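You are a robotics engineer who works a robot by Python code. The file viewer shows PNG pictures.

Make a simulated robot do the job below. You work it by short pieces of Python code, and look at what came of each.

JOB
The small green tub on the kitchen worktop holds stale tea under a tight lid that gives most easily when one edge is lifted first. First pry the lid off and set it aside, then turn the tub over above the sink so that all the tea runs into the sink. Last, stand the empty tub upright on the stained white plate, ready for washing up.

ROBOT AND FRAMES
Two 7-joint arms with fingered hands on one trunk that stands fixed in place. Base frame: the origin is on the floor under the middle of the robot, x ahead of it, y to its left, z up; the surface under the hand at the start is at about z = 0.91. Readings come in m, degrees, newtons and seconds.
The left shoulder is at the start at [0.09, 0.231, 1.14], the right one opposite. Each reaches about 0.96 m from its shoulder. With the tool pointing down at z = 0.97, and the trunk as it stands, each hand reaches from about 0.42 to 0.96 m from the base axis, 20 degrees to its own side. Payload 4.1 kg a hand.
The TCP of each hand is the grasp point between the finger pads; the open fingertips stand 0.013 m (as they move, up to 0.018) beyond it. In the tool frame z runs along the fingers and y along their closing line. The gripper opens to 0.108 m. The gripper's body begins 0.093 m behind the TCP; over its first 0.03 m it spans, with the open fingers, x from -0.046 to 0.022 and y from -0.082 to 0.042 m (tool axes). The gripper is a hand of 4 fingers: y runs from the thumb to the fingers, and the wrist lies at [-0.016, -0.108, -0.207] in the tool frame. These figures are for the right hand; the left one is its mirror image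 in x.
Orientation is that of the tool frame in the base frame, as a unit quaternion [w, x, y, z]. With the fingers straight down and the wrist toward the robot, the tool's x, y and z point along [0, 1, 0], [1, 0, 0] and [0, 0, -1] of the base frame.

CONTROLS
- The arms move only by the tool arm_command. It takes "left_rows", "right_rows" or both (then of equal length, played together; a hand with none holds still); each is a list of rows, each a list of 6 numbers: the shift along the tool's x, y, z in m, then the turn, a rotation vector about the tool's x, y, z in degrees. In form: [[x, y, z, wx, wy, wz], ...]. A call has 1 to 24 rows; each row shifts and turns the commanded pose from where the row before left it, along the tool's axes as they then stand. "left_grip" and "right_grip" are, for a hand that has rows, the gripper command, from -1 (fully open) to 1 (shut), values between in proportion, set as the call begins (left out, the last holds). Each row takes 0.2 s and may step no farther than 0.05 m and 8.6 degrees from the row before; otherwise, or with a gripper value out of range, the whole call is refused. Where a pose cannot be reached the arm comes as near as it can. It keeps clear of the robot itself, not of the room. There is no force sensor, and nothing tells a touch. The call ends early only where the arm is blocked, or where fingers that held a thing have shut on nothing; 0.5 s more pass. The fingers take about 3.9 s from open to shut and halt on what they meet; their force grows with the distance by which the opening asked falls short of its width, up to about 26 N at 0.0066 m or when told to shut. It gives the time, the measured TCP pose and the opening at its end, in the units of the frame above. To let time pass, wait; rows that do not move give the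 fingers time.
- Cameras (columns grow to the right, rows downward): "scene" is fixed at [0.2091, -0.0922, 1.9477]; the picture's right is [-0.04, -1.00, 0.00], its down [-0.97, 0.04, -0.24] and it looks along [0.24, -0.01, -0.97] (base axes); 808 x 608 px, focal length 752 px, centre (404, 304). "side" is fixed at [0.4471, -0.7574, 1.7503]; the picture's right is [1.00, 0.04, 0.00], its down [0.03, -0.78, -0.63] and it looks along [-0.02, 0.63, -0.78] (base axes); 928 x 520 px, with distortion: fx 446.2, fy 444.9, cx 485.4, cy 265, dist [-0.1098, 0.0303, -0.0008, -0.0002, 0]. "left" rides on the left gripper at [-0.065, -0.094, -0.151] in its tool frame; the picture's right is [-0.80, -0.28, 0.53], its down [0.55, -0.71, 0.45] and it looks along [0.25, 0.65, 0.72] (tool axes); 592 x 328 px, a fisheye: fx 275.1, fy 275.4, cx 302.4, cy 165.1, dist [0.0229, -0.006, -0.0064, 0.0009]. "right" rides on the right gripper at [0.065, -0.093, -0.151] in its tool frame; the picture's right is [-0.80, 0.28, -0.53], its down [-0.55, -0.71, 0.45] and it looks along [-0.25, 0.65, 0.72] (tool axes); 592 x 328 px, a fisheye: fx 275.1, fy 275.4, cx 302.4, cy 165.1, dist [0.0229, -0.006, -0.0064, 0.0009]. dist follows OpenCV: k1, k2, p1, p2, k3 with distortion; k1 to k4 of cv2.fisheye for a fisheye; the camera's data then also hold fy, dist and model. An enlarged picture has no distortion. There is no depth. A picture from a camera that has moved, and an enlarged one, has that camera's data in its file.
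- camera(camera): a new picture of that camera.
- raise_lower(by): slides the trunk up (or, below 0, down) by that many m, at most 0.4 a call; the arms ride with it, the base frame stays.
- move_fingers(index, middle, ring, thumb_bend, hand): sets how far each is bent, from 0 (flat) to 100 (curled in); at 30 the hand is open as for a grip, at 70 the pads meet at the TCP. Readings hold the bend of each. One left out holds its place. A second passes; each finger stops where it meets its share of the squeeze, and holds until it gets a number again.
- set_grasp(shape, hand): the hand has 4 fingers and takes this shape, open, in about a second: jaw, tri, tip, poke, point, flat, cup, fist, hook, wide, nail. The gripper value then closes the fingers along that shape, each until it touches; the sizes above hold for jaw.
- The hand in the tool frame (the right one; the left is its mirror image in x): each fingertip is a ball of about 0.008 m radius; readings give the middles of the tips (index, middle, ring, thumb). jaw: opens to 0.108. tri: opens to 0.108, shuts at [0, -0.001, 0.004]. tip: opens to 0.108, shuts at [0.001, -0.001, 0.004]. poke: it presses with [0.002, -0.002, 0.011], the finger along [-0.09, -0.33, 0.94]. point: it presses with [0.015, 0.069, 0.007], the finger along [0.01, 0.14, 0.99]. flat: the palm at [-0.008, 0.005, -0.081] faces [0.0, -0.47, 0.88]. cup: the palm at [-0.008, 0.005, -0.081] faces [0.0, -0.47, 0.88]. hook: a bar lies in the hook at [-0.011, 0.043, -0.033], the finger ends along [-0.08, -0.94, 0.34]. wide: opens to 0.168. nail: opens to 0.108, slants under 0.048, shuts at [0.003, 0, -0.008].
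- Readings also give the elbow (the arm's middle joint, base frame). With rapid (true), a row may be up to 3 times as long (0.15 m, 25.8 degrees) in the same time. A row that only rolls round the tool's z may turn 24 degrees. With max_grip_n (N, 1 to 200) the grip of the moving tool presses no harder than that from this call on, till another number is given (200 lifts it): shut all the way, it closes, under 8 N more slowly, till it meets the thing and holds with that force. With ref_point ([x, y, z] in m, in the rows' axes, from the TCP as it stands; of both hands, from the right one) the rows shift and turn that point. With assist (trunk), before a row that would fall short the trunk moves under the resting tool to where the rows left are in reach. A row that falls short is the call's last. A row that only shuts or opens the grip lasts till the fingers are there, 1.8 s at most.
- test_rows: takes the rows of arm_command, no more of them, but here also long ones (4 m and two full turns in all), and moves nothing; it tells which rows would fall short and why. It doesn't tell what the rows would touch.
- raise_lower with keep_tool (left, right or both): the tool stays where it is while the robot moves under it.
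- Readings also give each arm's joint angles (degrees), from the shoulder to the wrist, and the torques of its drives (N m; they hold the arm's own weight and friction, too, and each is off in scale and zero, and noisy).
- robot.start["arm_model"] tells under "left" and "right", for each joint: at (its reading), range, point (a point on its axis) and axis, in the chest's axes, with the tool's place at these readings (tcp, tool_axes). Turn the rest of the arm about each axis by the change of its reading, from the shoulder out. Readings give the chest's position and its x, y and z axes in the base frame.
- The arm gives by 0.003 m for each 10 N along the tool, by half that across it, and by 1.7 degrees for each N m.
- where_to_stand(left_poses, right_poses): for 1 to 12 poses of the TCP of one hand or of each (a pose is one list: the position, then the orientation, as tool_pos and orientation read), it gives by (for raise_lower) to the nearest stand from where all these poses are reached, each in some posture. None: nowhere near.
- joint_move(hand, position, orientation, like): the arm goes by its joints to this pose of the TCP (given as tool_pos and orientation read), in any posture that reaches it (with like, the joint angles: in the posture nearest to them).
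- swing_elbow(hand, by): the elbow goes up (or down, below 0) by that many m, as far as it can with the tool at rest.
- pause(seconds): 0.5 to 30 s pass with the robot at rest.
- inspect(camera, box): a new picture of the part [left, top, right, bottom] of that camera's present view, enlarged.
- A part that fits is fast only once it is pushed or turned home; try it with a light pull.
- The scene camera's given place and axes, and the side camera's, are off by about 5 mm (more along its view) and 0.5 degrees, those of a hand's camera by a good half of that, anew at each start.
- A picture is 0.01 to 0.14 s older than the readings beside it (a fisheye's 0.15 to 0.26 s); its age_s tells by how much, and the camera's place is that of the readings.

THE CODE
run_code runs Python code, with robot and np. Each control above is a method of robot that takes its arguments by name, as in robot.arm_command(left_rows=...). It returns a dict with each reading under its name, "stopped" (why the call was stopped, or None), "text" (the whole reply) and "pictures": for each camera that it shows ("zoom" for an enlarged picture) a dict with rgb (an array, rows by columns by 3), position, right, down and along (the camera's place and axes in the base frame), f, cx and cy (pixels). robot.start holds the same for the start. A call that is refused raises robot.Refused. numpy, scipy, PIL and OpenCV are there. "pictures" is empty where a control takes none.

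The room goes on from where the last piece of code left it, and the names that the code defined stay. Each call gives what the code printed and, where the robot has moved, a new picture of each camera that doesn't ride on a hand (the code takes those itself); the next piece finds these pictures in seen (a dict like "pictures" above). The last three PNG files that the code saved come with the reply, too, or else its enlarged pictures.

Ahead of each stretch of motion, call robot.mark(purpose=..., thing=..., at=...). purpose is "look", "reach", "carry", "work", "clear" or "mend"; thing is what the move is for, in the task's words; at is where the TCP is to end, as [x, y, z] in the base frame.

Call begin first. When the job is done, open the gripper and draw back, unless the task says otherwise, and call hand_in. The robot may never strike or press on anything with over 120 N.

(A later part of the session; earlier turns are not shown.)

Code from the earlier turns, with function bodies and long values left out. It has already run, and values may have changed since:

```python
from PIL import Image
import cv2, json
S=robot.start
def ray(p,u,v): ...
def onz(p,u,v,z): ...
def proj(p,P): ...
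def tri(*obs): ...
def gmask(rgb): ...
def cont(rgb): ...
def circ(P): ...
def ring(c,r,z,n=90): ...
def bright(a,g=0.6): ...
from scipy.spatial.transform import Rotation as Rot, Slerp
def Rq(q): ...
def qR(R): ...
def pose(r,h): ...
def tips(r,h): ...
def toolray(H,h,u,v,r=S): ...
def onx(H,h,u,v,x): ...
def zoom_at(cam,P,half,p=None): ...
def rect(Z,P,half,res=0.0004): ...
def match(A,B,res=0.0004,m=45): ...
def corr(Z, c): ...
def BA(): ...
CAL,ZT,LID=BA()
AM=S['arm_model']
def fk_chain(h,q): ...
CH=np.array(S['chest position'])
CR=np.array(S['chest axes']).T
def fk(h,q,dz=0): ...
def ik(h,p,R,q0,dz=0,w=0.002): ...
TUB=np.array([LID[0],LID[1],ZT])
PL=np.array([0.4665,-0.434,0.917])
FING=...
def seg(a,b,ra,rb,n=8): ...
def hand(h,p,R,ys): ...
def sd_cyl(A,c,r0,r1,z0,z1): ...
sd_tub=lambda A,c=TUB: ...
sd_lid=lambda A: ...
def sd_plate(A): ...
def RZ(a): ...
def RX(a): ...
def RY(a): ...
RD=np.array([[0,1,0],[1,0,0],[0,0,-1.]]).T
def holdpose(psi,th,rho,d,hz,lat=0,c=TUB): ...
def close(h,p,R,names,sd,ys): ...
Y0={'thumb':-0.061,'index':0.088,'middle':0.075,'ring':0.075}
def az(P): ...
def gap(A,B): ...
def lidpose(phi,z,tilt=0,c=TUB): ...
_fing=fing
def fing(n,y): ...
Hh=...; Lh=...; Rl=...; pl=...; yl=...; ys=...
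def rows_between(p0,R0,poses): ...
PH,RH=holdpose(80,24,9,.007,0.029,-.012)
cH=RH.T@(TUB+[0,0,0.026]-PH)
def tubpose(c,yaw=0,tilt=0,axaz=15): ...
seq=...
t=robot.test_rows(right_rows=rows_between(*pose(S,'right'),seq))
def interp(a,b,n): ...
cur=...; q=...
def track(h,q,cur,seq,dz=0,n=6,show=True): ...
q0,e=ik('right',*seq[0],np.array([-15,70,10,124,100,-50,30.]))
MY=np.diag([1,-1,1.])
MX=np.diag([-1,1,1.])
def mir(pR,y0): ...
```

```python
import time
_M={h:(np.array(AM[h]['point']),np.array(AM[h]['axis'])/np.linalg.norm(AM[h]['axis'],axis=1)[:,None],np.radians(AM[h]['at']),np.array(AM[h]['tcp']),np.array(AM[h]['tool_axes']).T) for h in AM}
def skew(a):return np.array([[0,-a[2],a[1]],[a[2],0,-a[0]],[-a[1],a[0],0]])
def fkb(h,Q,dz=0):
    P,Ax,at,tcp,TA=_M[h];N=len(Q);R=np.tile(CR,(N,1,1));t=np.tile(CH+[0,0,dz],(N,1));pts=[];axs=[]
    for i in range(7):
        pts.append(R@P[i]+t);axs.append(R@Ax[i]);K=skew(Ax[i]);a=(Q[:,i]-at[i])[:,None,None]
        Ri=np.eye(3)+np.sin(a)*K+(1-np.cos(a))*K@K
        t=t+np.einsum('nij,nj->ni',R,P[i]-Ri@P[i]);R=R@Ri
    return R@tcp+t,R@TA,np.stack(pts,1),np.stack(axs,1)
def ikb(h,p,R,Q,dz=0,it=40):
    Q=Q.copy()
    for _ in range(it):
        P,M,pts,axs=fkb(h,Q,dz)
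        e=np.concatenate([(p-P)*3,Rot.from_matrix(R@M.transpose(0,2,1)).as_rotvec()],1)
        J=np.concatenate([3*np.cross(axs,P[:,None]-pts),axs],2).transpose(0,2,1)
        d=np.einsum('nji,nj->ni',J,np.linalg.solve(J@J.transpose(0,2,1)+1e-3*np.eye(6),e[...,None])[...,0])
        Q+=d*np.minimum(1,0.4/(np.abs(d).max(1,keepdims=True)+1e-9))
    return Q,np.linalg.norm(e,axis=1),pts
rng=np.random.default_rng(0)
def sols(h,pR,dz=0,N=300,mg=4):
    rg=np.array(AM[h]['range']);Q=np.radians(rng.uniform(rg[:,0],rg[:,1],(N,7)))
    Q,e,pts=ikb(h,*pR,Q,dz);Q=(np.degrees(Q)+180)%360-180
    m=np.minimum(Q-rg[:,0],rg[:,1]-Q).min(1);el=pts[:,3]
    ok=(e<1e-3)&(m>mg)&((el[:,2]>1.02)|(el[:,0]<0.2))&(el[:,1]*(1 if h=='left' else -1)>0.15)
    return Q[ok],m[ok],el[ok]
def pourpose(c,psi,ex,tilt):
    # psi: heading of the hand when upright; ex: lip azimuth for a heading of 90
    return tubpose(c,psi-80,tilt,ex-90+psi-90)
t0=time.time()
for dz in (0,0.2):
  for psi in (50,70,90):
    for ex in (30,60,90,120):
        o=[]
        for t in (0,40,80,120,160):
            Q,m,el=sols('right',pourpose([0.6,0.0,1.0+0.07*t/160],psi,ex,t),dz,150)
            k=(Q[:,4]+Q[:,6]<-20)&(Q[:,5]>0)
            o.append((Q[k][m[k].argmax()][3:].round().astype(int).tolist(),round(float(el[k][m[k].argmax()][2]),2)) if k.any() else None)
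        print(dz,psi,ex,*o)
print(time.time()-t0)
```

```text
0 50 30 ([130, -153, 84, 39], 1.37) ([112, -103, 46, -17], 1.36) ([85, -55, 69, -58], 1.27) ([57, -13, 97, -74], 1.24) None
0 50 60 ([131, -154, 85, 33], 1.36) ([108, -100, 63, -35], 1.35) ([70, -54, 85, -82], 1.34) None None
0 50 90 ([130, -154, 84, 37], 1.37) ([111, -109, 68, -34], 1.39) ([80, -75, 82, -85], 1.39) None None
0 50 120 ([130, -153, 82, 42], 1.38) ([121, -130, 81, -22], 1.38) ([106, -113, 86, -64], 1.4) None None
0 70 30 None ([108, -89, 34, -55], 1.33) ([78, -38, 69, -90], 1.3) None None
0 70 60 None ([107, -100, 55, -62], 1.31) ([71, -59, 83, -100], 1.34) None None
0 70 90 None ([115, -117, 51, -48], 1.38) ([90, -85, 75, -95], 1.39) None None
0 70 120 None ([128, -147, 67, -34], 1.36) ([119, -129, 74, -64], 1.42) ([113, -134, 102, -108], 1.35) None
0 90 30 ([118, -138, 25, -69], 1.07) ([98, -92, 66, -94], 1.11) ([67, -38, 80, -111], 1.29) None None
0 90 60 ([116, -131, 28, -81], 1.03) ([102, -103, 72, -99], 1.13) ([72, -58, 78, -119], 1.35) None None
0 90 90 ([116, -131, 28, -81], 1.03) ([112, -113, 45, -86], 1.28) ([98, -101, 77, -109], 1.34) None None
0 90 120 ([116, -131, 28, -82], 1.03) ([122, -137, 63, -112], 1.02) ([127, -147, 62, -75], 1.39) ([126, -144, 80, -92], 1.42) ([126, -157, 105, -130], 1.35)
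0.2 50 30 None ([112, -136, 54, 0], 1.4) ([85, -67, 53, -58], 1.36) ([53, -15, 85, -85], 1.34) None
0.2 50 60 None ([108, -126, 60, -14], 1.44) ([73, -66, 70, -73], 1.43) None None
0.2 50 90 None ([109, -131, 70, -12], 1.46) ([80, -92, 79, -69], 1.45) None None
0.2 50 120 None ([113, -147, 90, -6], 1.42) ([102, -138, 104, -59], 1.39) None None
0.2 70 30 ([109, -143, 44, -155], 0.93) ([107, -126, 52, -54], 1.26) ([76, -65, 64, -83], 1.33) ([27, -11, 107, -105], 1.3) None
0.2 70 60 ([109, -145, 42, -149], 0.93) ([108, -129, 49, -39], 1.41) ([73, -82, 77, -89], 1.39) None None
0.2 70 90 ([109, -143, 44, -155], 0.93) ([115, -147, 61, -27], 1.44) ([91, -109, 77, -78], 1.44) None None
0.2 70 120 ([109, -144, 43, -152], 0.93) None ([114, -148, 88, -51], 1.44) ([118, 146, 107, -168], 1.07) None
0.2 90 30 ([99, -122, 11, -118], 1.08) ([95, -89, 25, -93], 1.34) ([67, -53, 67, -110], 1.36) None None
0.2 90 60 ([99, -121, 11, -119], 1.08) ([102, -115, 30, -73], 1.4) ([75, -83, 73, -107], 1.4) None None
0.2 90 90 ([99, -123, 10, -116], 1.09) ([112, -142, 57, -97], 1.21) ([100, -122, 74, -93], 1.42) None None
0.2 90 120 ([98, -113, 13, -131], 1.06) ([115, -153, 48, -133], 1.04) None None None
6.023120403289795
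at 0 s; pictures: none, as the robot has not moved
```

```python
def fullseq(psih,psi,ex,c,tmax=170,psip=90):
    P,R=holdpose(psih,24,9,.007,0.029,-.012)
    sq=[(P-0.09*R[:,2]+[0,0,0.01],R),(P,R),(P+[0,0,0.05],R)]
    sq+=[pourpose([c[0],c[1],1.0+0.09*(t/180)**1.5],psi,ex,t) for t in(0,45,90,135,tmax,90,0)]
    return sq+[pourpose(PL+[0,0,z],psip,ex,0) for z in(.08,.026)]
for dz in (0,0.1):
  for psi in (90,100,110,120):
    for ex in (115,130,145):
        sq=fullseq(90,psi,ex,(0.60,0.02))
        t=robot.test_rows(right_rows=rows_between(*pose(S,'right'),[(p-[0,0,dz],R) for p,R in sq]))
        o=[]
        for s in sq[3:8]:
            Q,m,el=sols('right',s,dz,150);k=(Q[:,4]+Q[:,6]<-20)&(Q[:,4]<0)
            o.append((round(m[k].max()),round(float(el[k][:,2].min()),2),round(float(el[k][:,2].max()),2)) if k.any() else None)
        print(dz,psi,ex,t['text'].split('\n')[0][:110],o)
print('other posture')
for dz in (0.0,0.2,0.3):
    o=[]
    for s in fullseq(80,75,130,(0.6,0.0),psip=80):
        Q,m,el=sols('right',s,dz,200);k=(Q[:,5]<0)&(Q[:,4]>-40)
        o.append((round(m[k].max()),round(float(el[k][:,2].min()),2),round(float(el[k][:,2].max()),2)) if k.any() else None)
    print(dz,o)
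```

```text
0 90 115 every row is in reach [(28, 1.04, 1.27), (23, 1.02, 1.4), (24, 1.03, 1.45), (14, 1.24, 1.33), None]
0 90 130 right hand would fall short: row 7, 8, 9 (row 7: joint 5 at its end (1 is at the shoulder); short by 0.025 m a [(27, 1.03, 1.29), (17, 1.02, 1.21), None, None, (16, 1.02, 1.11)]
0 90 145 right hand would fall short: row 7, 8, 9 (row 7: joint 5, 7 at its end (1 is at the shoulder); short by 0.016  [(27, 1.03, 1.29), None, None, None, (28, 1.08, 1.12)]
0 100 115 every row is in reach [(38, 1.05, 1.32), (28, 1.04, 1.36), (20, 1.02, 1.46), (17, 1.24, 1.37), (13, 1.03, 1.05)]
0 100 130 right hand would fall short: row 7, 8, 9 (row 7: joint 5, 7 at its end (1 is at the shoulder); short by 0.011  [(37, 1.12, 1.26), (25, 1.05, 1.17), (8, 1.04, 1.11), None, (17, 1.02, 1.09)]
0 100 145 right hand would fall short: row 7, 8, 9 (row 7: joint 5, 7 at its end (1 is at the shoulder); short by 0.008  [(38, 1.03, 1.3), (22, 1.03, 1.32), None, None, (33, 1.02, 1.07)]
0 110 115 every row is in reach [(38, 1.2, 1.3), (34, 1.04, 1.34), (21, 1.02, 1.42), (9, 1.36, 1.42), (16, 1.04, 1.07)]
0 110 130 right hand would fall short: row 7, 8, 9 (row 7: joint 5, 7 at its end (1 is at the shoulder); short by 0.006  [(36, 1.2, 1.31), (34, 1.03, 1.35), (18, 1.02, 1.16), None, (21, 1.02, 1.12)]
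0 110 145 right hand would fall short: row 5, 6, 7, 8, 9 (row 5: joint 7 at its end (1 is at the shoulder); short by 0.0 [(39, 1.02, 1.32), (36, 1.13, 1.31), (12, 1.04, 1.05), None, None]
0 120 115 right hand would fall short: row 8, 9 (row 8: joint 5, 7 at its end (1 is at the shoulder); short by 0.022 m a [(29, 1.21, 1.29), (30, 1.03, 1.36), (23, 1.07, 1.36), None, (15, 1.05, 1.11)]
0 120 130 right hand would fall short: row 5, 6, 7, 8, 9 (row 5: joint 7 at its end (1 is at the shoulder); short by 0.0 [(31, 1.22, 1.31), (34, 1.25, 1.34), (16, 1.13, 1.19), None, (27, 1.02, 1.12)]
0 120 145 right hand would fall short: row 5, 6, 7, 8, 9, 10 (row 5: joint 7 at its end (1 is at the shoulder); short by [(30, 1.22, 1.31), (40, 1.18, 1.26), (15, 1.09, 1.16), None, None]
0.1 90 115 right hand would fall short: row 2 (row 2: joint 7 at its end (1 is at the shoulder); short by 0.062 m and 0.0 [(28, 1.03, 1.31), (14, 1.03, 1.17), (19, 1.2, 1.45), (8, 1.31, 1.34), (15, 0.86, 1.07)]
0.1 90 130 right hand would fall short: row 2, 6, 7, 8, 9, 10, 11, 12 (row 2: joint 7 at its end (1 is at the shoulder);  [(29, 1.04, 1.27), (7, 1.02, 1.03), (16, 0.85, 0.85), (21, 0.84, 0.84), (26, 0.84, 1.18)]
0.1 90 145 right hand would fall short: row 2, 7, 8, 9, 11, 12 (row 2: joint 7 at its end (1 is at the shoulder); short b [(29, 1.02, 1.33), None, None, (19, 0.84, 0.85), (35, 0.84, 1.21)]
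0.1 100 115 right hand would fall short: row 2 (row 2: joint 7 at its end (1 is at the shoulder); short by 0.062 m and 0.0 [(43, 1.04, 1.33), (26, 1.07, 1.31), (8, 1.17, 1.47), (8, 1.37, 1.39), (21, 0.85, 1.12)]
0.1 100 130 right hand would fall short: row 2, 7, 8, 9, 11, 12 (row 2: joint 7 at its end (1 is at the shoulder); short b [(43, 1.05, 1.33), (26, 1.02, 1.16), (14, 0.85, 0.85), (17, 0.84, 0.85), (26, 0.84, 1.16)]
0.1 100 145 right hand would fall short: row 2, 7, 8, 9, 11, 12 (row 2: joint 7 at its end (1 is at the shoulder); short b [(43, 1.05, 1.34), (27, 1.03, 1.04), None, (29, 0.85, 0.85), (40, 1.06, 1.18)]
0.1 110 115 right hand would fall short: row 2, 7, 8, 9 (row 2: joint 7 at its end (1 is at the shoulder); short by 0.062  [(42, 1.22, 1.32), (35, 1.02, 1.3), (9, 1.03, 1.33), None, (26, 0.84, 1.16)]
0.1 110 130 right hand would fall short: row 2, 7, 8, 9, 11, 12 (row 2: joint 7 at its end (1 is at the shoulder); short b [(41, 1.22, 1.34), (35, 1.04, 1.37), (6, 1.08, 1.08), (25, 0.84, 0.85), (31, 0.84, 1.19)]
0.1 110 145 right hand would fall short: row 2, 5, 6, 7, 8, 9 (row 2: joint 7 at its end (1 is at the shoulder); short by  [(40, 1.21, 1.34), (36, 1.14, 1.33), (6, 1.07, 1.08), None, (33, 1.11, 1.18)]
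0.1 120 115 right hand would fall short: row 2, 5, 6, 7, 8, 9, 10, 11, 12 (row 2: joint 7 at its end (1 is at the shoulder [(28, 1.24, 1.31), (41, 1.32, 1.35), (18, 1.11, 1.3), (15, 0.85, 0.85), (24, 0.84, 1.17)]
0.1 120 130 right hand would fall short: row 2, 5, 6, 7, 8, 9, 10, 11, 12 (row 2: joint 7 at its end (1 is at the shoulder [(32, 1.29, 1.33), (44, 1.25, 1.37), None, (13, 0.85, 0.85), (34, 0.85, 1.15)]
0.1 120 145 right hand would fall short: row 2, 5, 6, 7, 8, 9, 10, 11, 12 (row 2: joint 7 at its end (1 is at the shoulder [(30, 1.25, 1.33), (43, 1.19, 1.32), (14, 1.13, 1.17), None, (44, 1.02, 1.17)]
other posture
0.0 [None, (10, 1.01, 1.02), (6, 1.06, 1.07), (16, 1.02, 1.31), (9, 1.03, 1.28), (10, 1.03, 1.35), (12, 1.07, 1.34), (17, 1.03, 1.34), (10, 1.02, 1.39), (16, 1.02, 1.3), (22, 0.79, 1.1), (24, 0.77, 1.09)]
0.2 [(18, 0.93, 1.18), (21, 0.93, 1.07), (21, 0.93, 1.09), (34, 0.93, 1.09), (27, 0.93, 1.35), (29, 0.94, 1.33), (19, 1.15, 1.24), (5, 1.25, 1.25), (29, 0.94, 1.38), (31, 0.93, 1.08), (36, 0.95, 1.2), (41, 0.94, 1.14)]
0.3 [(31, 1.03, 1.22), (33, 1.03, 1.17), (25, 1.03, 1.21), (45, 1.03, 1.06), (42, 1.03, 1.34), (30, 1.22, 1.35), (15, 1.24, 1.32), (13, 1.03, 1.03), (34, 1.2, 1.37), (46, 1.03, 1.06), (48, 1.04, 1.23), (53, 1.04, 1.19)]
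at 0 s; pictures: scene, side
```

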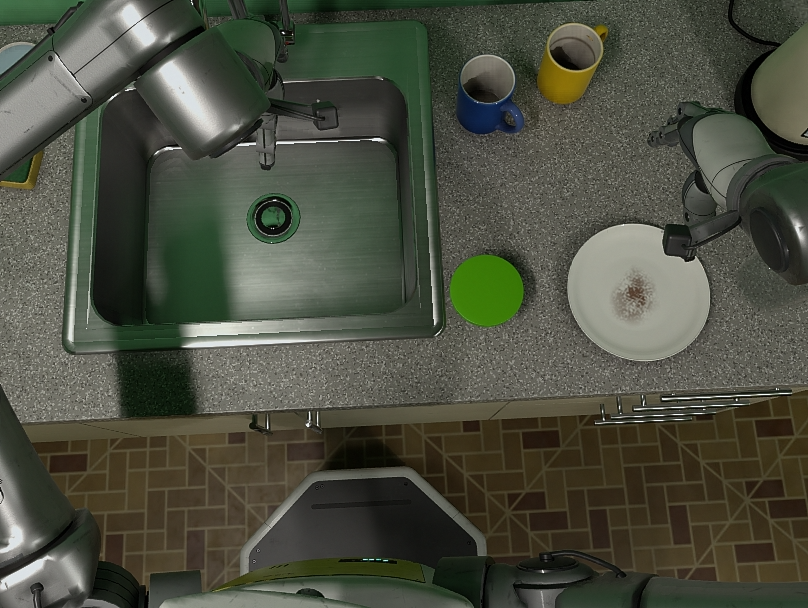

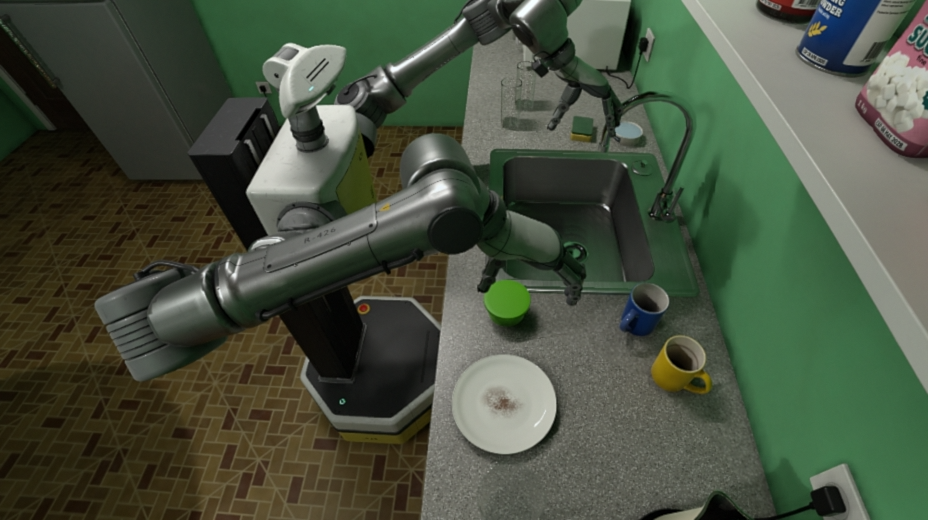

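```python
W1=robot.inspect(camera='scene',box=[60,0,350,200])['pictures']['zoom']
W2=robot.inspect(camera='side',box=[450,0,640,150])['pictures']['zoom']
W3=robot.inspect(camera='side',box=[370,120,600,310])['pictures']['zoom']
for i,(W,c,h) in enumerate(((W1,'scene','left'),(W2,'side','left'),(W3,'side','right'))):
    Q=corr(W,CAL[c]);im=bright(W['rgb'],0.7).copy();p,R=pose(S,h);sx=1 if h=='right' else -1
    w=np.array([-0.016*sx,-0.108,-0.207]);a=np.array([0,0.606,0.795]);b=np.array([0,0.795,-0.606]);e=np.array([1.,0,0]);tt=np.linspace(0,2*np.pi,60)[:,None]
    for s,r,col in((0.075,0.035,(255,0,0)),(0.05,0.04,(255,255,0)),(0.025,0.045,(0,255,255)),(0.0,0.045,(255,0,255)),(-0.055,0.05,(0,0,255))):
        C=w+a*s+r*(np.cos(tt)*b+np.sin(tt)*e)
        cv2.polylines(im,[proj(Q,p+C@R.T).round().astype(np.int32)],True,col,1)
    Image.fromarray(im).save(f'h{i}.png')
```

```text
at 0 s; pictures: h0.png, h1.png, h2.png
```

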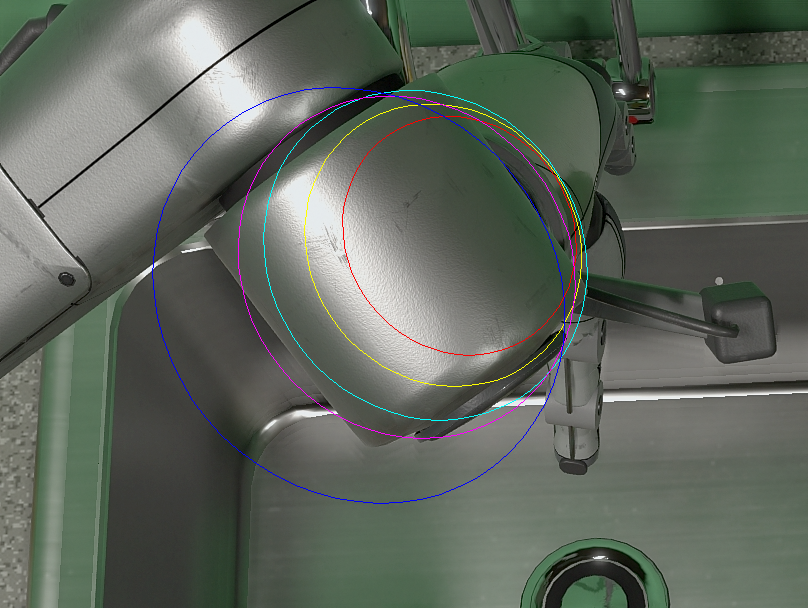

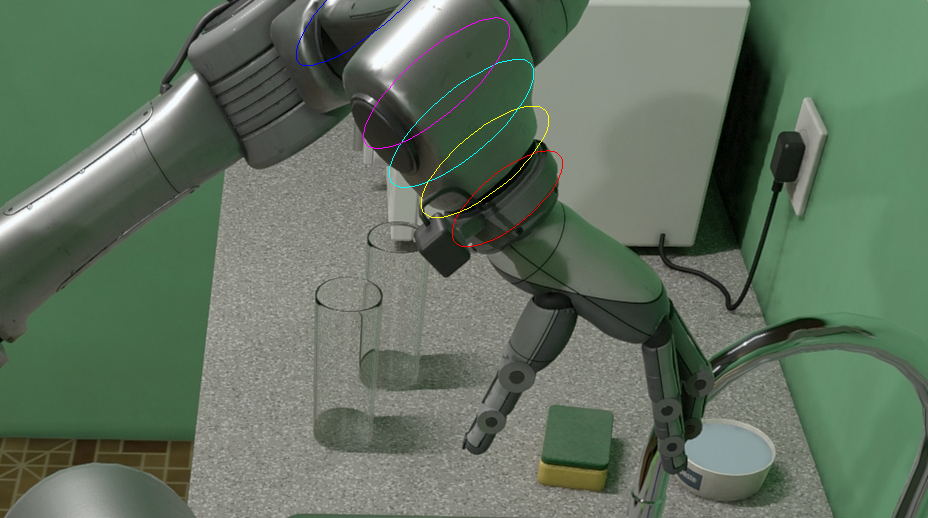

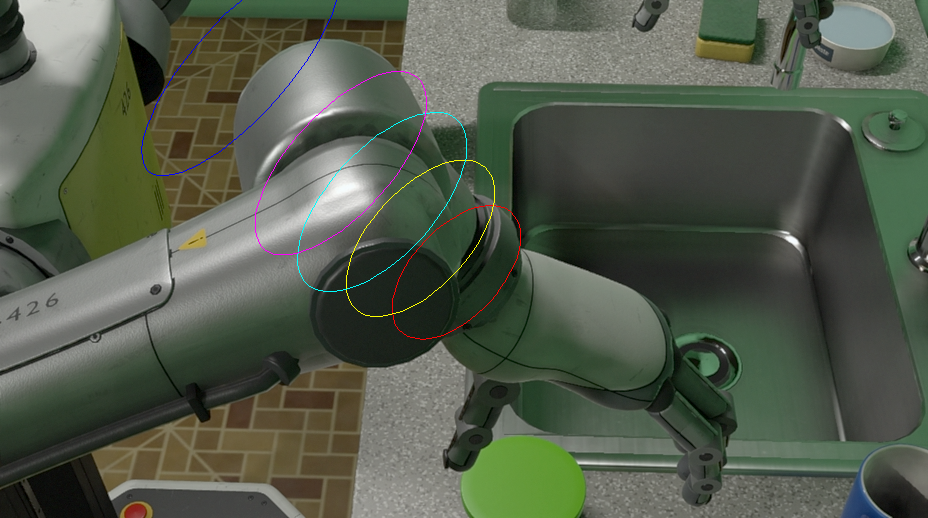

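```python
def armgeo(h,q,pR,dz=0):
    P,M,pts,axs=fkb(h,np.radians([q]),dz);pts=pts[0];axs=axs[0];sx=1 if h=='right' else -1
    w=pR[0]+pR[1]@[-0.016*sx,-0.108,-0.207];m=-axs[5]*sx;f=axs[4]*sx
    return w,m,f,pts
W4=robot.inspect(camera='scene',box=[640,100,808,320])['pictures']['zoom']
for i,(W,c,h) in enumerate(((W1,'scene','left'),(W4,'scene','right'),(W3,'side','right'))):
    Q=corr(W,CAL[c]);im=bright(W['rgb'],0.7).copy()
    w,m,f,pts=armgeo(h,S[h+'_joint angles'],pose(S,h));g=np.cross(m,f)
    for s,r,col in((-0.038,0.038,(255,0,0)),(0.035,0.04,(255,255,0)),(0.07,0.04,(0,255,255)),(0.095,0.027,(255,0,255))):
        cv2.polylines(im,[proj(Q,w+m*s+r*(np.cos(tt)*f+np.sin(tt)*g)).round().astype(np.int32)],True,col,1)
    for s,o,r in((0.08,0.045,0.038),(0.16,0.02,0.04)):
        cv2.polylines(im,[proj(Q,w-f*s+m*o+r*(np.cos(tt)*m+np.sin(tt)*g)).round().astype(np.int32)],True,(0,0,255),1)
    Image.fromarray(im).save(f'h{i}.png')
```

```text
at 0 s; pictures: h0.png, h1.png, h2.png
```

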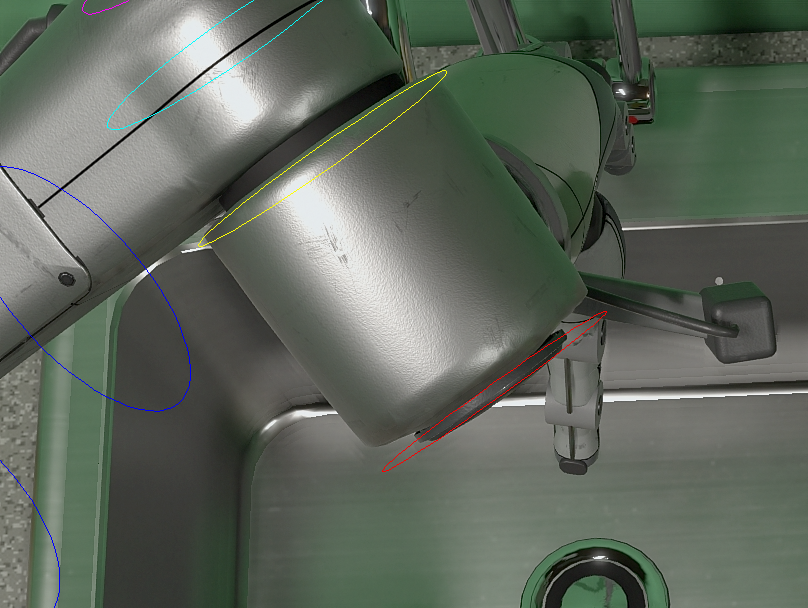

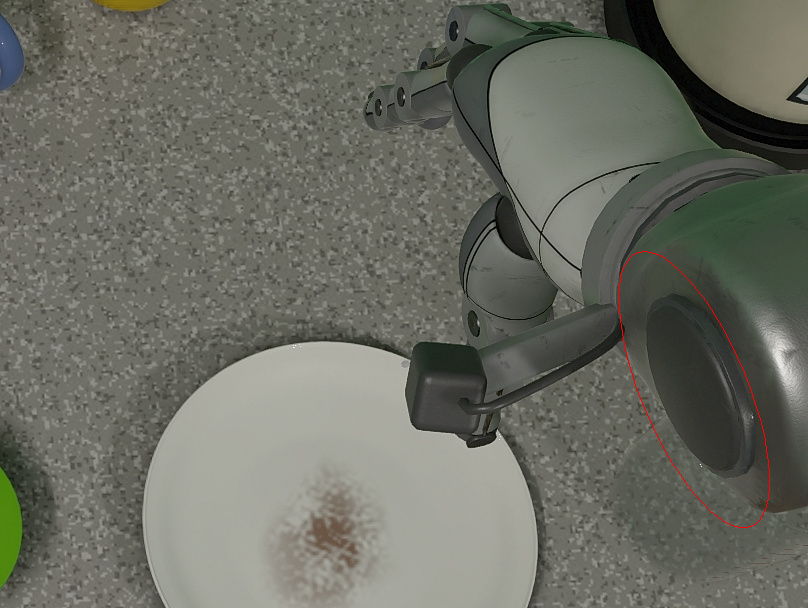

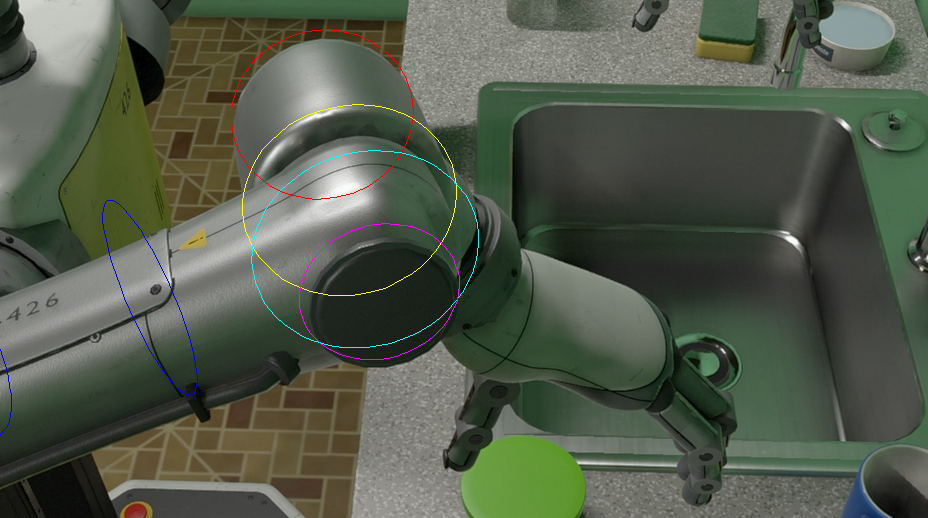

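```python
t12=np.linspace(0,2*np.pi,20,endpoint=False)[:,None]
def armpts(h,q,pR,dz=0):
    w,m,f,pts=armgeo(h,q,pR,dz);g=np.cross(m,f);o=[]
    for s,r in((-0.038,0.026),(-0.032,0.037),(0,0.038),(0.035,0.039),(0.07,0.037),(0.092,0.034),(0.102,0.026)): o.append(w+m*s+r*(np.cos(t12)*f+np.sin(t12)*g))
    for s,of,r in((0.04,0.065,0.036),(0.08,0.056,0.036),(0.13,0.04,0.038),(0.18,0.02,0.042),(0.24,0,0.047)): o.append(w-f*s+m*of+r*(np.cos(t12)*m+np.sin(t12)*g))
    R=pR[1];a=R@[0,0.606,0.795];b=R@[0,0.795,-0.606];e=R[:,0]
    for s,r in((0.03,0.037),(0.055,0.034),(0.075,0.035)): o.append(w+a*s+r*(np.cos(t12)*b+np.sin(t12)*e))
    o=np.vstack(o);o=np.c_[o,np.zeros(len(o))]
    return np.vstack([o,[[*pts[3],0.075]]])
def sd_top(A):
    a=0.328-A[:,0];b=A[:,2]-ZT
    return np.where((a>0)&(b>0),np.hypot(a,b),np.maximum(a,b))-A[:,3]
PALM=np.vstack([seg((x,0.026,-0.088),(x,-0.035,-0.122),0.018,0.020) for x in(0.003,-0.012,-0.027)]+[seg((-0.016,-0.045,-0.13),(-0.016,-0.075,-0.165),0.032,0.034),seg((0.02,-0.07,-0.15),(0.068,-0.10,-0.16),0.01,0.022)])
def hp(psi,th=25,rho=9,d=.007,lat=-.012,c=TUB):
    p,R=holdpose(psi,th,rho,d,0.0,lat,c);p[2]+=c[2]+0.013-(p+R@[-0.028,0.046-lat,0])[2];return p,R
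for nm,c in(('hold',TUB),('plate',PL)):
  for psi in (70,80,90,100):
    s=hp(psi,c=c);Q,m,el=sols('right',s,0,500);k=np.where((Q[:,4]+Q[:,6]<-20)&(Q[:,4]<20)&(np.abs(Q[:,2])<100))[0];k=k[np.argsort(el[k,2])]
    A=np.vstack(list(hand('right',*s,ys).values()))
    print(nm,psi,'hand-plate',sd_plate(A).min().round(3))
    for i in k[np.linspace(0,len(k)-1,8).astype(int)] if len(k) else []:
        A=armpts('right',Q[i],s);print('    ',Q[i].round(),el[i].round(2),'top',sd_top(A).min().round(3),'plate',sd_plate(A).min().round(3))
```

```text
hold 70 hand-plate 0.014
     [   0.    2.   37.  137. -117.   84. -149.] [ 0.1  -0.27  0.73] top 0.014 plate 0.035
     [  -3.    8.   32.  137. -116.   77. -145.] [ 0.08 -0.31  0.73] top 0.016 plate 0.034
     [  14.  -15.   56.  138. -122.  104. -163.] [ 0.17 -0.16  0.75] top 0.011 plate 0.043
     [ -10.   28.   21.  136. -115.   57. -133.] [ 0.03 -0.43  0.78] top 0.025 plate 0.034
     [ -11.   36.   17.  136. -115.   50. -127.] [ 0.02 -0.47  0.81] top 0.031 plate 0.036
     [ -14.   58.    9.  137. -124.   32. -105.] [ 0.03 -0.57  0.91] top 0.033 plate 0.046
     [   9.   94.  -51.  138.  -55.  -31. -167.] [ 0.11 -0.62  1.12] top 0.011 plate 0.046
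     [  48.   99.  -93.  138.  -64.  -38. -155.] [ 0.15 -0.61  1.17] top 0.012 plate 0.038
hold 80 hand-plate 0.011
     [   6.    3.   40.  130. -110.   92. -156.] [ 0.13 -0.28  0.73] top -0.008 plate 0.003
     [  12.   -5.   49.  131. -114.  103. -160.] [ 0.17 -0.22  0.74] top -0.008 plate 0.003
     [  -8.   33.   19.  129. -101.   57. -144.] [ 0.05 -0.46  0.8 ] top 0.006 plate 0.002
     [ -10.   82.  -19.  130.  -63.   -3. -164.] [ 0.07 -0.62  1.05] top -0.008 plate 0.006
     [  -7.   86.   -9.  131. -123.    4.  -93.] [ 0.08 -0.62  1.08] top 0.033 plate 0.024
     [  -5.   90.   -8.  136. -154.    8.  -57.] [ 0.09 -0.62  1.1 ] top 0.033 plate 0.024
     [  21.   99.  -54.  130.  -87.  -19. -129.] [ 0.12 -0.62  1.16] top 0.026 plate 0.01
     [  61.  101.  -99.  130.  -87.  -27. -128.] [ 0.15 -0.61  1.19] top 0.028 plate 0.011
hold 90 hand-plate 0.008
     [  10.    6.   40.  123. -104.   97. -159.] [ 0.16 -0.3   0.74] top -0.017 plate 0.002
     [   4.   16.   31.  122.  -99.   84. -157.] [ 0.12 -0.36  0.75] top -0.013 plate 0.001
     [  -1.   27.   23.  122.  -93.   71. -155.] [ 0.09 -0.42  0.77] top -0.011 plate 0.0
     [  -7.   47.    9.  121.  -83.   47. -156.] [ 0.06 -0.52  0.85] top -0.007 plate 0.001
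     [  -9.   63.   -3.  122.  -69.   28. -164.] [ 0.05 -0.58  0.94] top -0.01 plate 0.001
     [  18.   98.  -37.  128. -145.  -10.  -65.] [ 0.12 -0.62  1.16] top 0.033 plate 0.012
     [  49.  100.  -75.  126. -125.  -18.  -87.] [ 0.15 -0.61  1.19] top 0.033 plate 0.012
     [ -61.  135.   18.  118.  -98.  -46. -103.] [ 0.23 -0.54  1.28] top 0.033 plate 0.012
hold 100 hand-plate 0.008
     [  13.    9.   38.  115.  -98.  102. -163.] [ 0.18 -0.32  0.75] top -0.037 plate 0.0
     [  15.    7.   41.  115. -100.  105. -164.] [ 0.19 -0.3   0.75] top -0.037 plate 0.001
     [   4.   26.   23.  115.  -88.   80. -162.] [ 0.13 -0.42  0.78] top -0.031 plate 0.001
     [  -1.   41.   12.  115.  -78.   62. -164.] [ 0.1  -0.49  0.82] top -0.016 plate 0.001
     [  53.   99.  -74.  123. -155.  -22.  -57.] [ 0.16 -0.61  1.19] top 0.033 plate 0.018
     [  64.   99.  -87.  122. -149.  -24.  -63.] [ 0.17 -0.6   1.2 ] top 0.033 plate 0.018
     [  67.   99.  -91.  122. -148.  -24.  -64.] [ 0.17 -0.6   1.2 ] top 0.033 plate 0.018
     [ -61.  139.   19.  111. -111.  -50.  -90.] [ 0.25 -0.52  1.29] top 0.033 plate 0.018
plate 70 hand-plate 0.004
     [  11.   17.   63.  110. -102.  100. -164.] [ 0.16 -0.38  0.76] top 0.018 plate 0.076
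     [   5.   21.   58.  109.  -98.   92. -162.] [ 0.12 -0.4   0.77] top 0.018 plate 0.076
     [ -16.   41.   36.  109.  -78.   58. -164.] [-0.01 -0.5   0.84] top 0.018 plate 0.076
     [  60.  117. -100.  112. -128.  -35.  -77.] [ 0.05 -0.6   1.25] top 0.039 plate 0.076
     [  46.  117.  -88.  112. -125.  -37.  -79.] [ 0.06 -0.6   1.25] top 0.039 plate 0.076
     [  19.  117.  -63.  111. -119.  -41.  -82.] [ 0.08 -0.59  1.27] top 0.039 plate 0.076
     [ -27.  125.  -28.  108. -105.  -54.  -89.] [ 0.13 -0.57  1.3 ] top 0.039 plate 0.076
     [-50. 142. -25. 107. -90. -75. -92.] [ 0.23 -0.51  1.32] top 0.039 plate 0.076
plate 80 hand-plate 0.004
     [   6.   26.   54.  101.  -91.   95. -168.] [ 0.13 -0.43  0.78] top -0.003 plate 0.076
     [  62.  115.  -98.  107. -144.  -42.  -63.] [ 0.07 -0.6   1.24] top 0.039 plate 0.076
     [  47.  114.  -84.  106. -141.  -43.  -65.] [ 0.07 -0.6   1.24] top 0.039 plate 0.076
     [  32.  114.  -70.  106. -139.  -44.  -66.] [ 0.08 -0.6   1.25] top 0.039 plate 0.076
     [  16.  115.  -55.  105. -136.  -45.  -68.] [ 0.09 -0.6   1.25] top 0.039 plate 0.076
     [   2.  115.  -43.  104. -133.  -46.  -69.] [ 0.09 -0.59  1.26] top 0.039 plate 0.076
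     [ -35.  124.  -16.  101. -119.  -56.  -78.] [ 0.14 -0.57  1.29] top 0.039 plate 0.076
     [ -51.  139.  -18.   98. -103.  -74.  -85.] [ 0.22 -0.52  1.31] top 0.039 plate 0.076
plate 90 hand-plate 0.004
     [ -51.  109.   19.   96. -153.  -50.  -54.] [ 0.09 -0.6   1.22] top 0.039 plate 0.076
     [  57.  111.  -91.  101. -154.  -50.  -55.] [ 0.09 -0.6   1.23] top 0.039 plate 0.076
     [  42.  111.  -75.  100. -153.  -50.  -56.] [ 0.09 -0.6   1.23] top 0.039 plate 0.076
     [  20.  111.  -54.  100. -151.  -51.  -56.] [ 0.09 -0.6   1.23] top 0.039 plate 0.076
     [   8.  111.  -41.   99. -151.  -51.  -56.] [ 0.09 -0.6   1.23] top 0.039 plate 0.076
     [  -7.  111.  -26.   98. -150.  -51.  -56.] [ 0.1  -0.6   1.23] top 0.039 plate 0.076
     [ -30.  111.   -4.   97. -149.  -51.  -57.] [ 0.1  -0.6   1.23] top 0.039 plate 0.076
     [ -57.  140.  -11.   90. -111.  -79.  -79.] [ 0.24 -0.52  1.3 ] top 0.039 plate 0.076
plate 100 hand-plate 0.004
at 0 s; pictures: none, as the robot has not moved
```

```python
print(onz(corr(W1,CAL['scene']),408,40,1.26),onz(corr(W1,CAL['scene']),408,70,1.22))
def stay(n):return [[0.]*6]*n
for psih in (70,74,78):
    P,R=hp(psih,24)
    sq=[(P-0.07*R[:,2]+[0,0,0.01],R),(P,R),(P+[0,0,0.05],R)]
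    sq+=[pourpose([0.60,0.02,1.0+0.09*(t/180)**1.5],100,115,t) for t in(0,45,90,135,170,90)]+[pourpose([0.55,-0.15,1.04],90,115,0)]+[pourpose(PL+[0,0,z],65,115,0) for z in(.08,.026)]
    print(psih,robot.test_rows(right_rows=rows_between(*pose(S,'right'),sq))['text'].split('\n')[0])
    pl,Rl=lidpose(psih-90+18,0.960,2)
    Rt=RY(-15)@Rl
    sl=[(pl+[0,0.03,0.12],Rl),(pl+[0,0,0.08],Rl),(pl,Rl),(pl+[0,0,0.013],Rt),(pl+[0,0,0.06],Rl),(np.array([0.625,-0.24,1.0]),Rl),(np.array([0.625,-0.24,0.922]),Rl)]
    print(robot.test_rows(right_rows=rows_between(*pose(S,'right'),sq[:2])+stay(5),left_rows=rows_between(*pose(S,'left'),sl))['text'])
    for RR,pp in((Rl,pl),(Rt,pl+[0,0,.013])):
        A=np.vstack(list(hand('right',P,R,ys).values()));print('palm gap',gap(hand('left',pp,RR,yl)['palm'],A))
track('left',S['left_joint angles'],pose(S,'left'),sl);
```

```text
[0.6998 0.0879 1.26  ] [0.7151 0.0983 1.22  ]
70 every row is in reach
every row is in reach
left fingertips at the last pose, as now bent (base frame): [[0.685, -0.251, 0.917], [0.686, -0.232, 0.917], [0.688, -0.214, 0.921], [0.564, -0.23, 0.923]]
right fingertips at the last pose, as now bent (base frame): [[0.513, -0.233, 0.956], [0.514, -0.242, 0.939], [0.512, -0.253, 0.925], [0.399, -0.201, 0.923]]
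palm gap 0.05523170578145057
palm gap 0.01991805896336328
74 every row is in reach
every row is in reach
left fingertips at the last pose, as now bent (base frame): [[0.686, -0.246, 0.917], [0.685, -0.227, 0.917], [0.686, -0.209, 0.921], [0.564, -0.235, 0.923]]
right fingertips at the last pose, as now bent (base frame): [[0.514, -0.23, 0.956], [0.515, -0.239, 0.939], [0.514, -0.25, 0.925], [0.398, -0.206, 0.923]]
palm gap 0.05523170578145057
palm gap 0.02103860979959811
78 every row is in reach
every row is in reach
left fingertips at the last pose, as now bent (base frame): [[0.686, -0.242, 0.917], [0.684, -0.223, 0.917], [0.684, -0.205, 0.921], [0.563, -0.239, 0.923]]
right fingertips at the last pose, as now bent (base frame): [[0.515, -0.227, 0.956], [0.517, -0.235, 0.939], [0.517, -0.247, 0.925], [0.397, -0.211, 0.923]]
palm gap 0.055231705781450584
palm gap 0.022458991545494092
[ 115.   15.  -68.   85. -102.  101.  -82.] 0.0 elbow [0.43 0.13 1.29] wrist [ 0.37 -0.19  1.29]
[ 113.    9.  -70.   81. -105.   98.  -81.] 0.0 elbow [0.43 0.1  1.27] wrist [ 0.37 -0.22  1.25]
[ 108.    6.  -75.   84. -110.   95.  -76.] 0.0 elbow [0.44 0.1  1.22] wrist [ 0.37 -0.22  1.17]
[ 113.    5.  -79.   91. -118.   98.  -65.] 0.0 elbow [0.42 0.08 1.25] wrist [ 0.32 -0.22  1.15]
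[ 112.    9.  -71.   82. -106.   98.  -79.] 0.0 elbow [0.43 0.1  1.26] wrist [ 0.37 -0.22  1.23]
[ 108.    4.  -74.   53. -111.   85. -103.] 0.0 elbow [0.44 0.09 1.22] wrist [ 0.52 -0.23  1.21]
[ 102.    2.  -78.   55. -115.   81.  -99.] 0.0 elbow [0.44 0.09 1.18] wrist [ 0.52 -0.23  1.13]
at 0 s; pictures: scene, side
```

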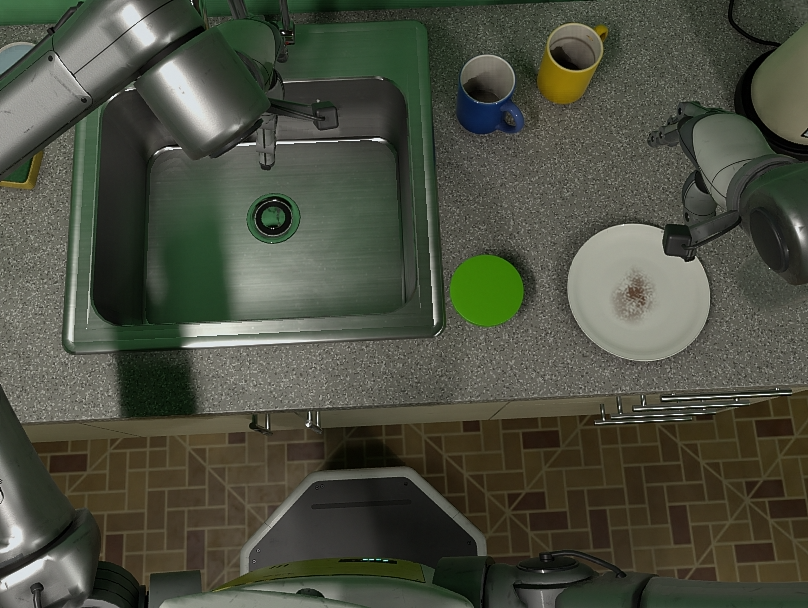

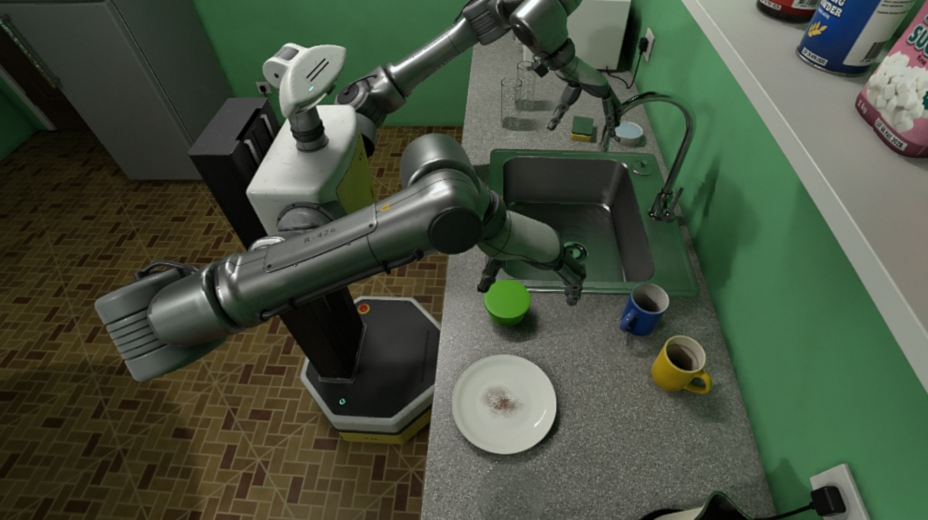

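```python
from scipy.interpolate import PchipInterpolator
from scipy.spatial.transform import RotationSpline
CMD={h:pose(S,h) for h in('left','right')};LAST=S
def path(h,wps,n,ease=True):
    W=[CMD[h]]+list(wps)
    d=[max(np.linalg.norm(b[0]-a[0]),0.2*Rot.from_matrix(a[1].T@b[1]).magnitude(),1e-5) for a,b in zip(W,W[1:])]
    s=np.r_[0,np.cumsum(d)];s/=s[-1]
    u=np.arange(1,n+1)/n
    if ease:
        v=np.minimum(1,np.sin(np.pi*(np.arange(n)+.5)/n)*1.4);u=np.cumsum(v)/v.sum()
    u=np.clip(u,0,1)
    P=PchipInterpolator(s,[w[0] for w in W])(u);R=Slerp(s,Rot.from_matrix([w[1] for w in W]))(u).as_matrix()
    return list(zip(P,R))
def report(r,hs):
    global LAST;LAST=r
    print('t',r['t'],'stopped',r['stopped'])
    for h in hs:
        p,R=pose(r,h);q=r[h+'_joint angles'];A=armpts(h,q,(p,R),r['chest position'][2]-CH[2])
        print(h,p,'err mm',((p-CMD[h][0])*1000).round(1),'deg',Rot.from_matrix(R@CMD[h][1].T).as_rotvec(degrees=True).round(1),'gap',r[h+'_finger_gap'],'bend',r[h+'_bend'])
        print('  q',q,'elbow',r[h+'_elbow'],'clear top/plate',sd_top(A).min().round(3),sd_plate(A).min().round(3),'tq',r[h+'_joint torques'])
        print('  tips',r[h+'_fingertips'])
def play(paths,test=True,**kw):
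    a={h+'_rows':rows_between(*CMD[h],P) for h,P in paths.items()}
    if test:
        t=robot.test_rows(**a)['text'].split('\n')[0]
        if 'every row' not in t: print('NOT RUN',t);return None
    r=robot.arm_command(**a,**kw)
    for h,P in paths.items():CMD[h]=P[-1]
    report(r,list(paths));return r
PH,RH=hp(74,24);print(PH)
pre=(PH-0.06*RH[:,2]+[0,0,0.012],RH)
robot.mark(purpose='reach',thing='small green tub',at=PH.tolist())
r=robot.move_fingers(hand='right',index=3,middle=21,ring=23,thumb_bend=35);report(r,['right'])
mid=(pre[0]+[-0.005,-0.03,0.07],interp(CMD['right'],pre,5)[3][1])
r=play({'right':path('right',[mid,pre],13)})
A1=robot.camera(camera='right')['pictures']['right']
Image.fromarray(A1['rgb']).resize((1184,656),Image.LANCZOS).save('r.png')
```

```text
[ 0.4558 -0.2218  0.9392]
t 2.1 stopped None
right [ 0.4865 -0.377   1.2352] err mm [-1.4  1.4  0.5] deg [0. 0. 0.] gap 0.1185 bend [19.0, 21.0, 23.0, 19.0]
  q [6.8, 128.5, 16.2, 97.9, -59.3, 68.5, -160.3] elbow [0.0858, -0.5372, 1.3589] clear top/plate 0.437 0.431 tq [7.94, 13.03, 7.35, -6.3, 0.52, -0.73, 0.09]
  tips [[0.01, 0.0765, -0.0036], [-0.0099, 0.0783, 0.0011], [-0.029, 0.073, -0.0028], [-0.0062, -0.0548, 0.0018]]
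t 5.2 stopped None
right [ 0.4355 -0.2712  0.9765] err mm [-1.5  2.3  1.2] deg [-0.1  0.1  0.1] gap 0.1489 bend [2.0, 21.0, 23.0, 12.0]
  q [-12.1, 36.5, 29.2, 132.7, -96.9, 57.1, -138.1] elbow [0.0158, -0.4752, 0.8114] clear top/plate 0.054 0.063 tq [3.54, 11.44, 5.17, 4.97, 0.84, -1.09, -0.05]
  tips [[0.013, 0.1017, -0.0245], [-0.0099, 0.0783, 0.0011], [-0.029, 0.073, -0.0028], [-0.0075, -0.0586, 0.002]]
at 5 s; pictures: scene, side, r.png
```

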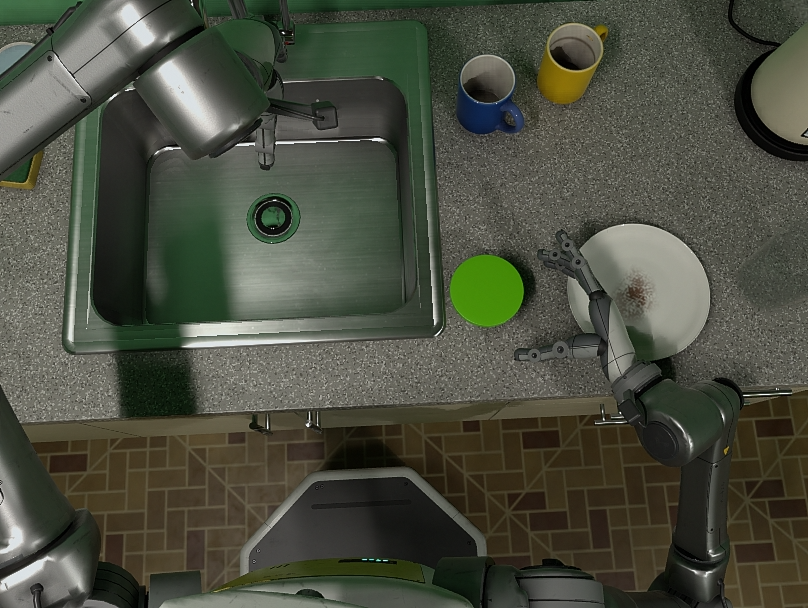

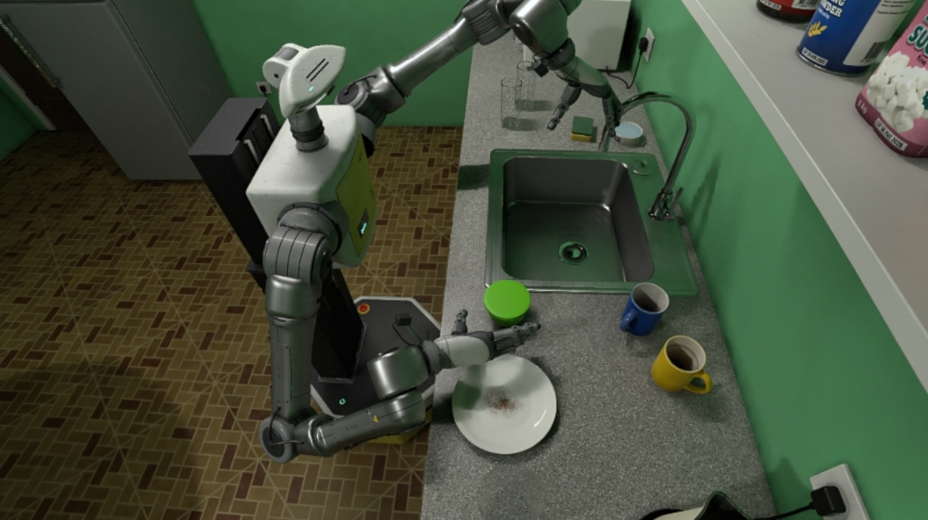

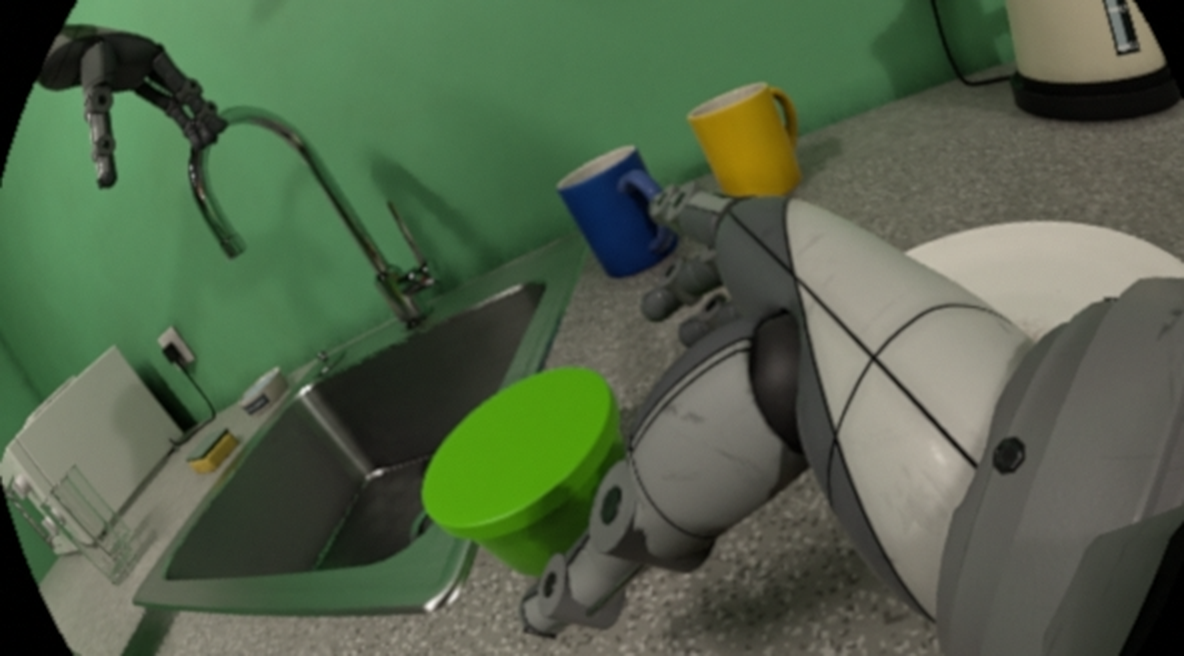

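```python
print(LAST['text'])
B1=robot.inspect(camera='right',box=[200,170,340,325])['pictures']['zoom']
Q=corr(B1,CAL['right']);im=cv2.resize(bright(B1['rgb'],0.7),None,fx=2,fy=2,interpolation=cv2.INTER_CUBIC)
def dots(im,Q,P,col,k=1,r=1):
    for u,v in proj(Q,P)*k: cv2.circle(im,(int(round(u)),int(round(v))),r,col,-1)
for r_,z in((.0497,.964),(.0497,.9555),(.041,.91)):dots(im,Q,ring(TUB,r_,z),(255,0,0),2)
dots(im,Q,tips(LAST,'right'),(0,0,255),2,3)
Image.fromarray(im).save('h0.png')
for i,(c,b) in enumerate((('scene',[440,215,660,385]),('side',[430,265,570,375]))):
    B=robot.inspect(camera=c,box=b)['pictures']['zoom'];im=bright(B['rgb'],0.7).copy();dots(im,corr(B,CAL[c]),tips(LAST,'right'),(255,0,0),1,2);Image.fromarray(im).save(f'h{i+1}.png')
```

```text
t: 5.2
left_tool_pos: [0.6123, 0.0258, 1.2239]
left_orientation: [-0.001, 0.708, 0.707, 0.0]
left_finger_gap: 0.1075
left_shape: jaw
left_bend: [30.0, 30.0, 30.0, 30.0]
left_fingertips: [[-0.0093, 0.0612, 0.0044], [0.0103, 0.0609, 0.0048], [0.0287, 0.0615, -0.0002], [0.0067, -0.0611, 0.0024]]
left_joint angles: [111.3, 46.1, -61.6, 81.9, -98.8, 96.9, -121.0]
left_joint torques: [28.31, 8.29, 8.45, -4.49, 0.31, -0.1, -0.33]
left_elbow: [0.4085, 0.3424, 1.3227]
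right_tool_pos: [0.4355, -0.2712, 0.9765]
right_orientation: [-0.274, 0.642, 0.538, 0.472]
right_finger_gap: 0.1489
right_shape: fingers
right_bend: [2.0, 21.0, 23.0, 12.0]
right_fingertips: [[0.013, 0.1017, -0.0245], [-0.0099, 0.0783, 0.0011], [-0.029, 0.073, -0.0028], [-0.0075, -0.0586, 0.002]]
right_joint angles: [-12.1, 36.5, 29.2, 132.7, -96.9, 57.1, -138.1]
right_joint torques: [3.54, 11.44, 5.17, 4.97, 0.84, -1.09, -0.05]
right_elbow: [0.0158, -0.4752, 0.8114]
right joints allow a turn about the tool's z of: [360.0, -20.0]
trunk travel left (down, up): [-0.618, 0.322]
chest position: [0.0022, -0.001, 1.1112]
chest axes: [[1.0, 0.0, -0.003], [0.0, 1.0, 0.0012], [0.003, -0.0012, 1.0]]
at 5 s; pictures: h0.png, h1.png, h2.png
```

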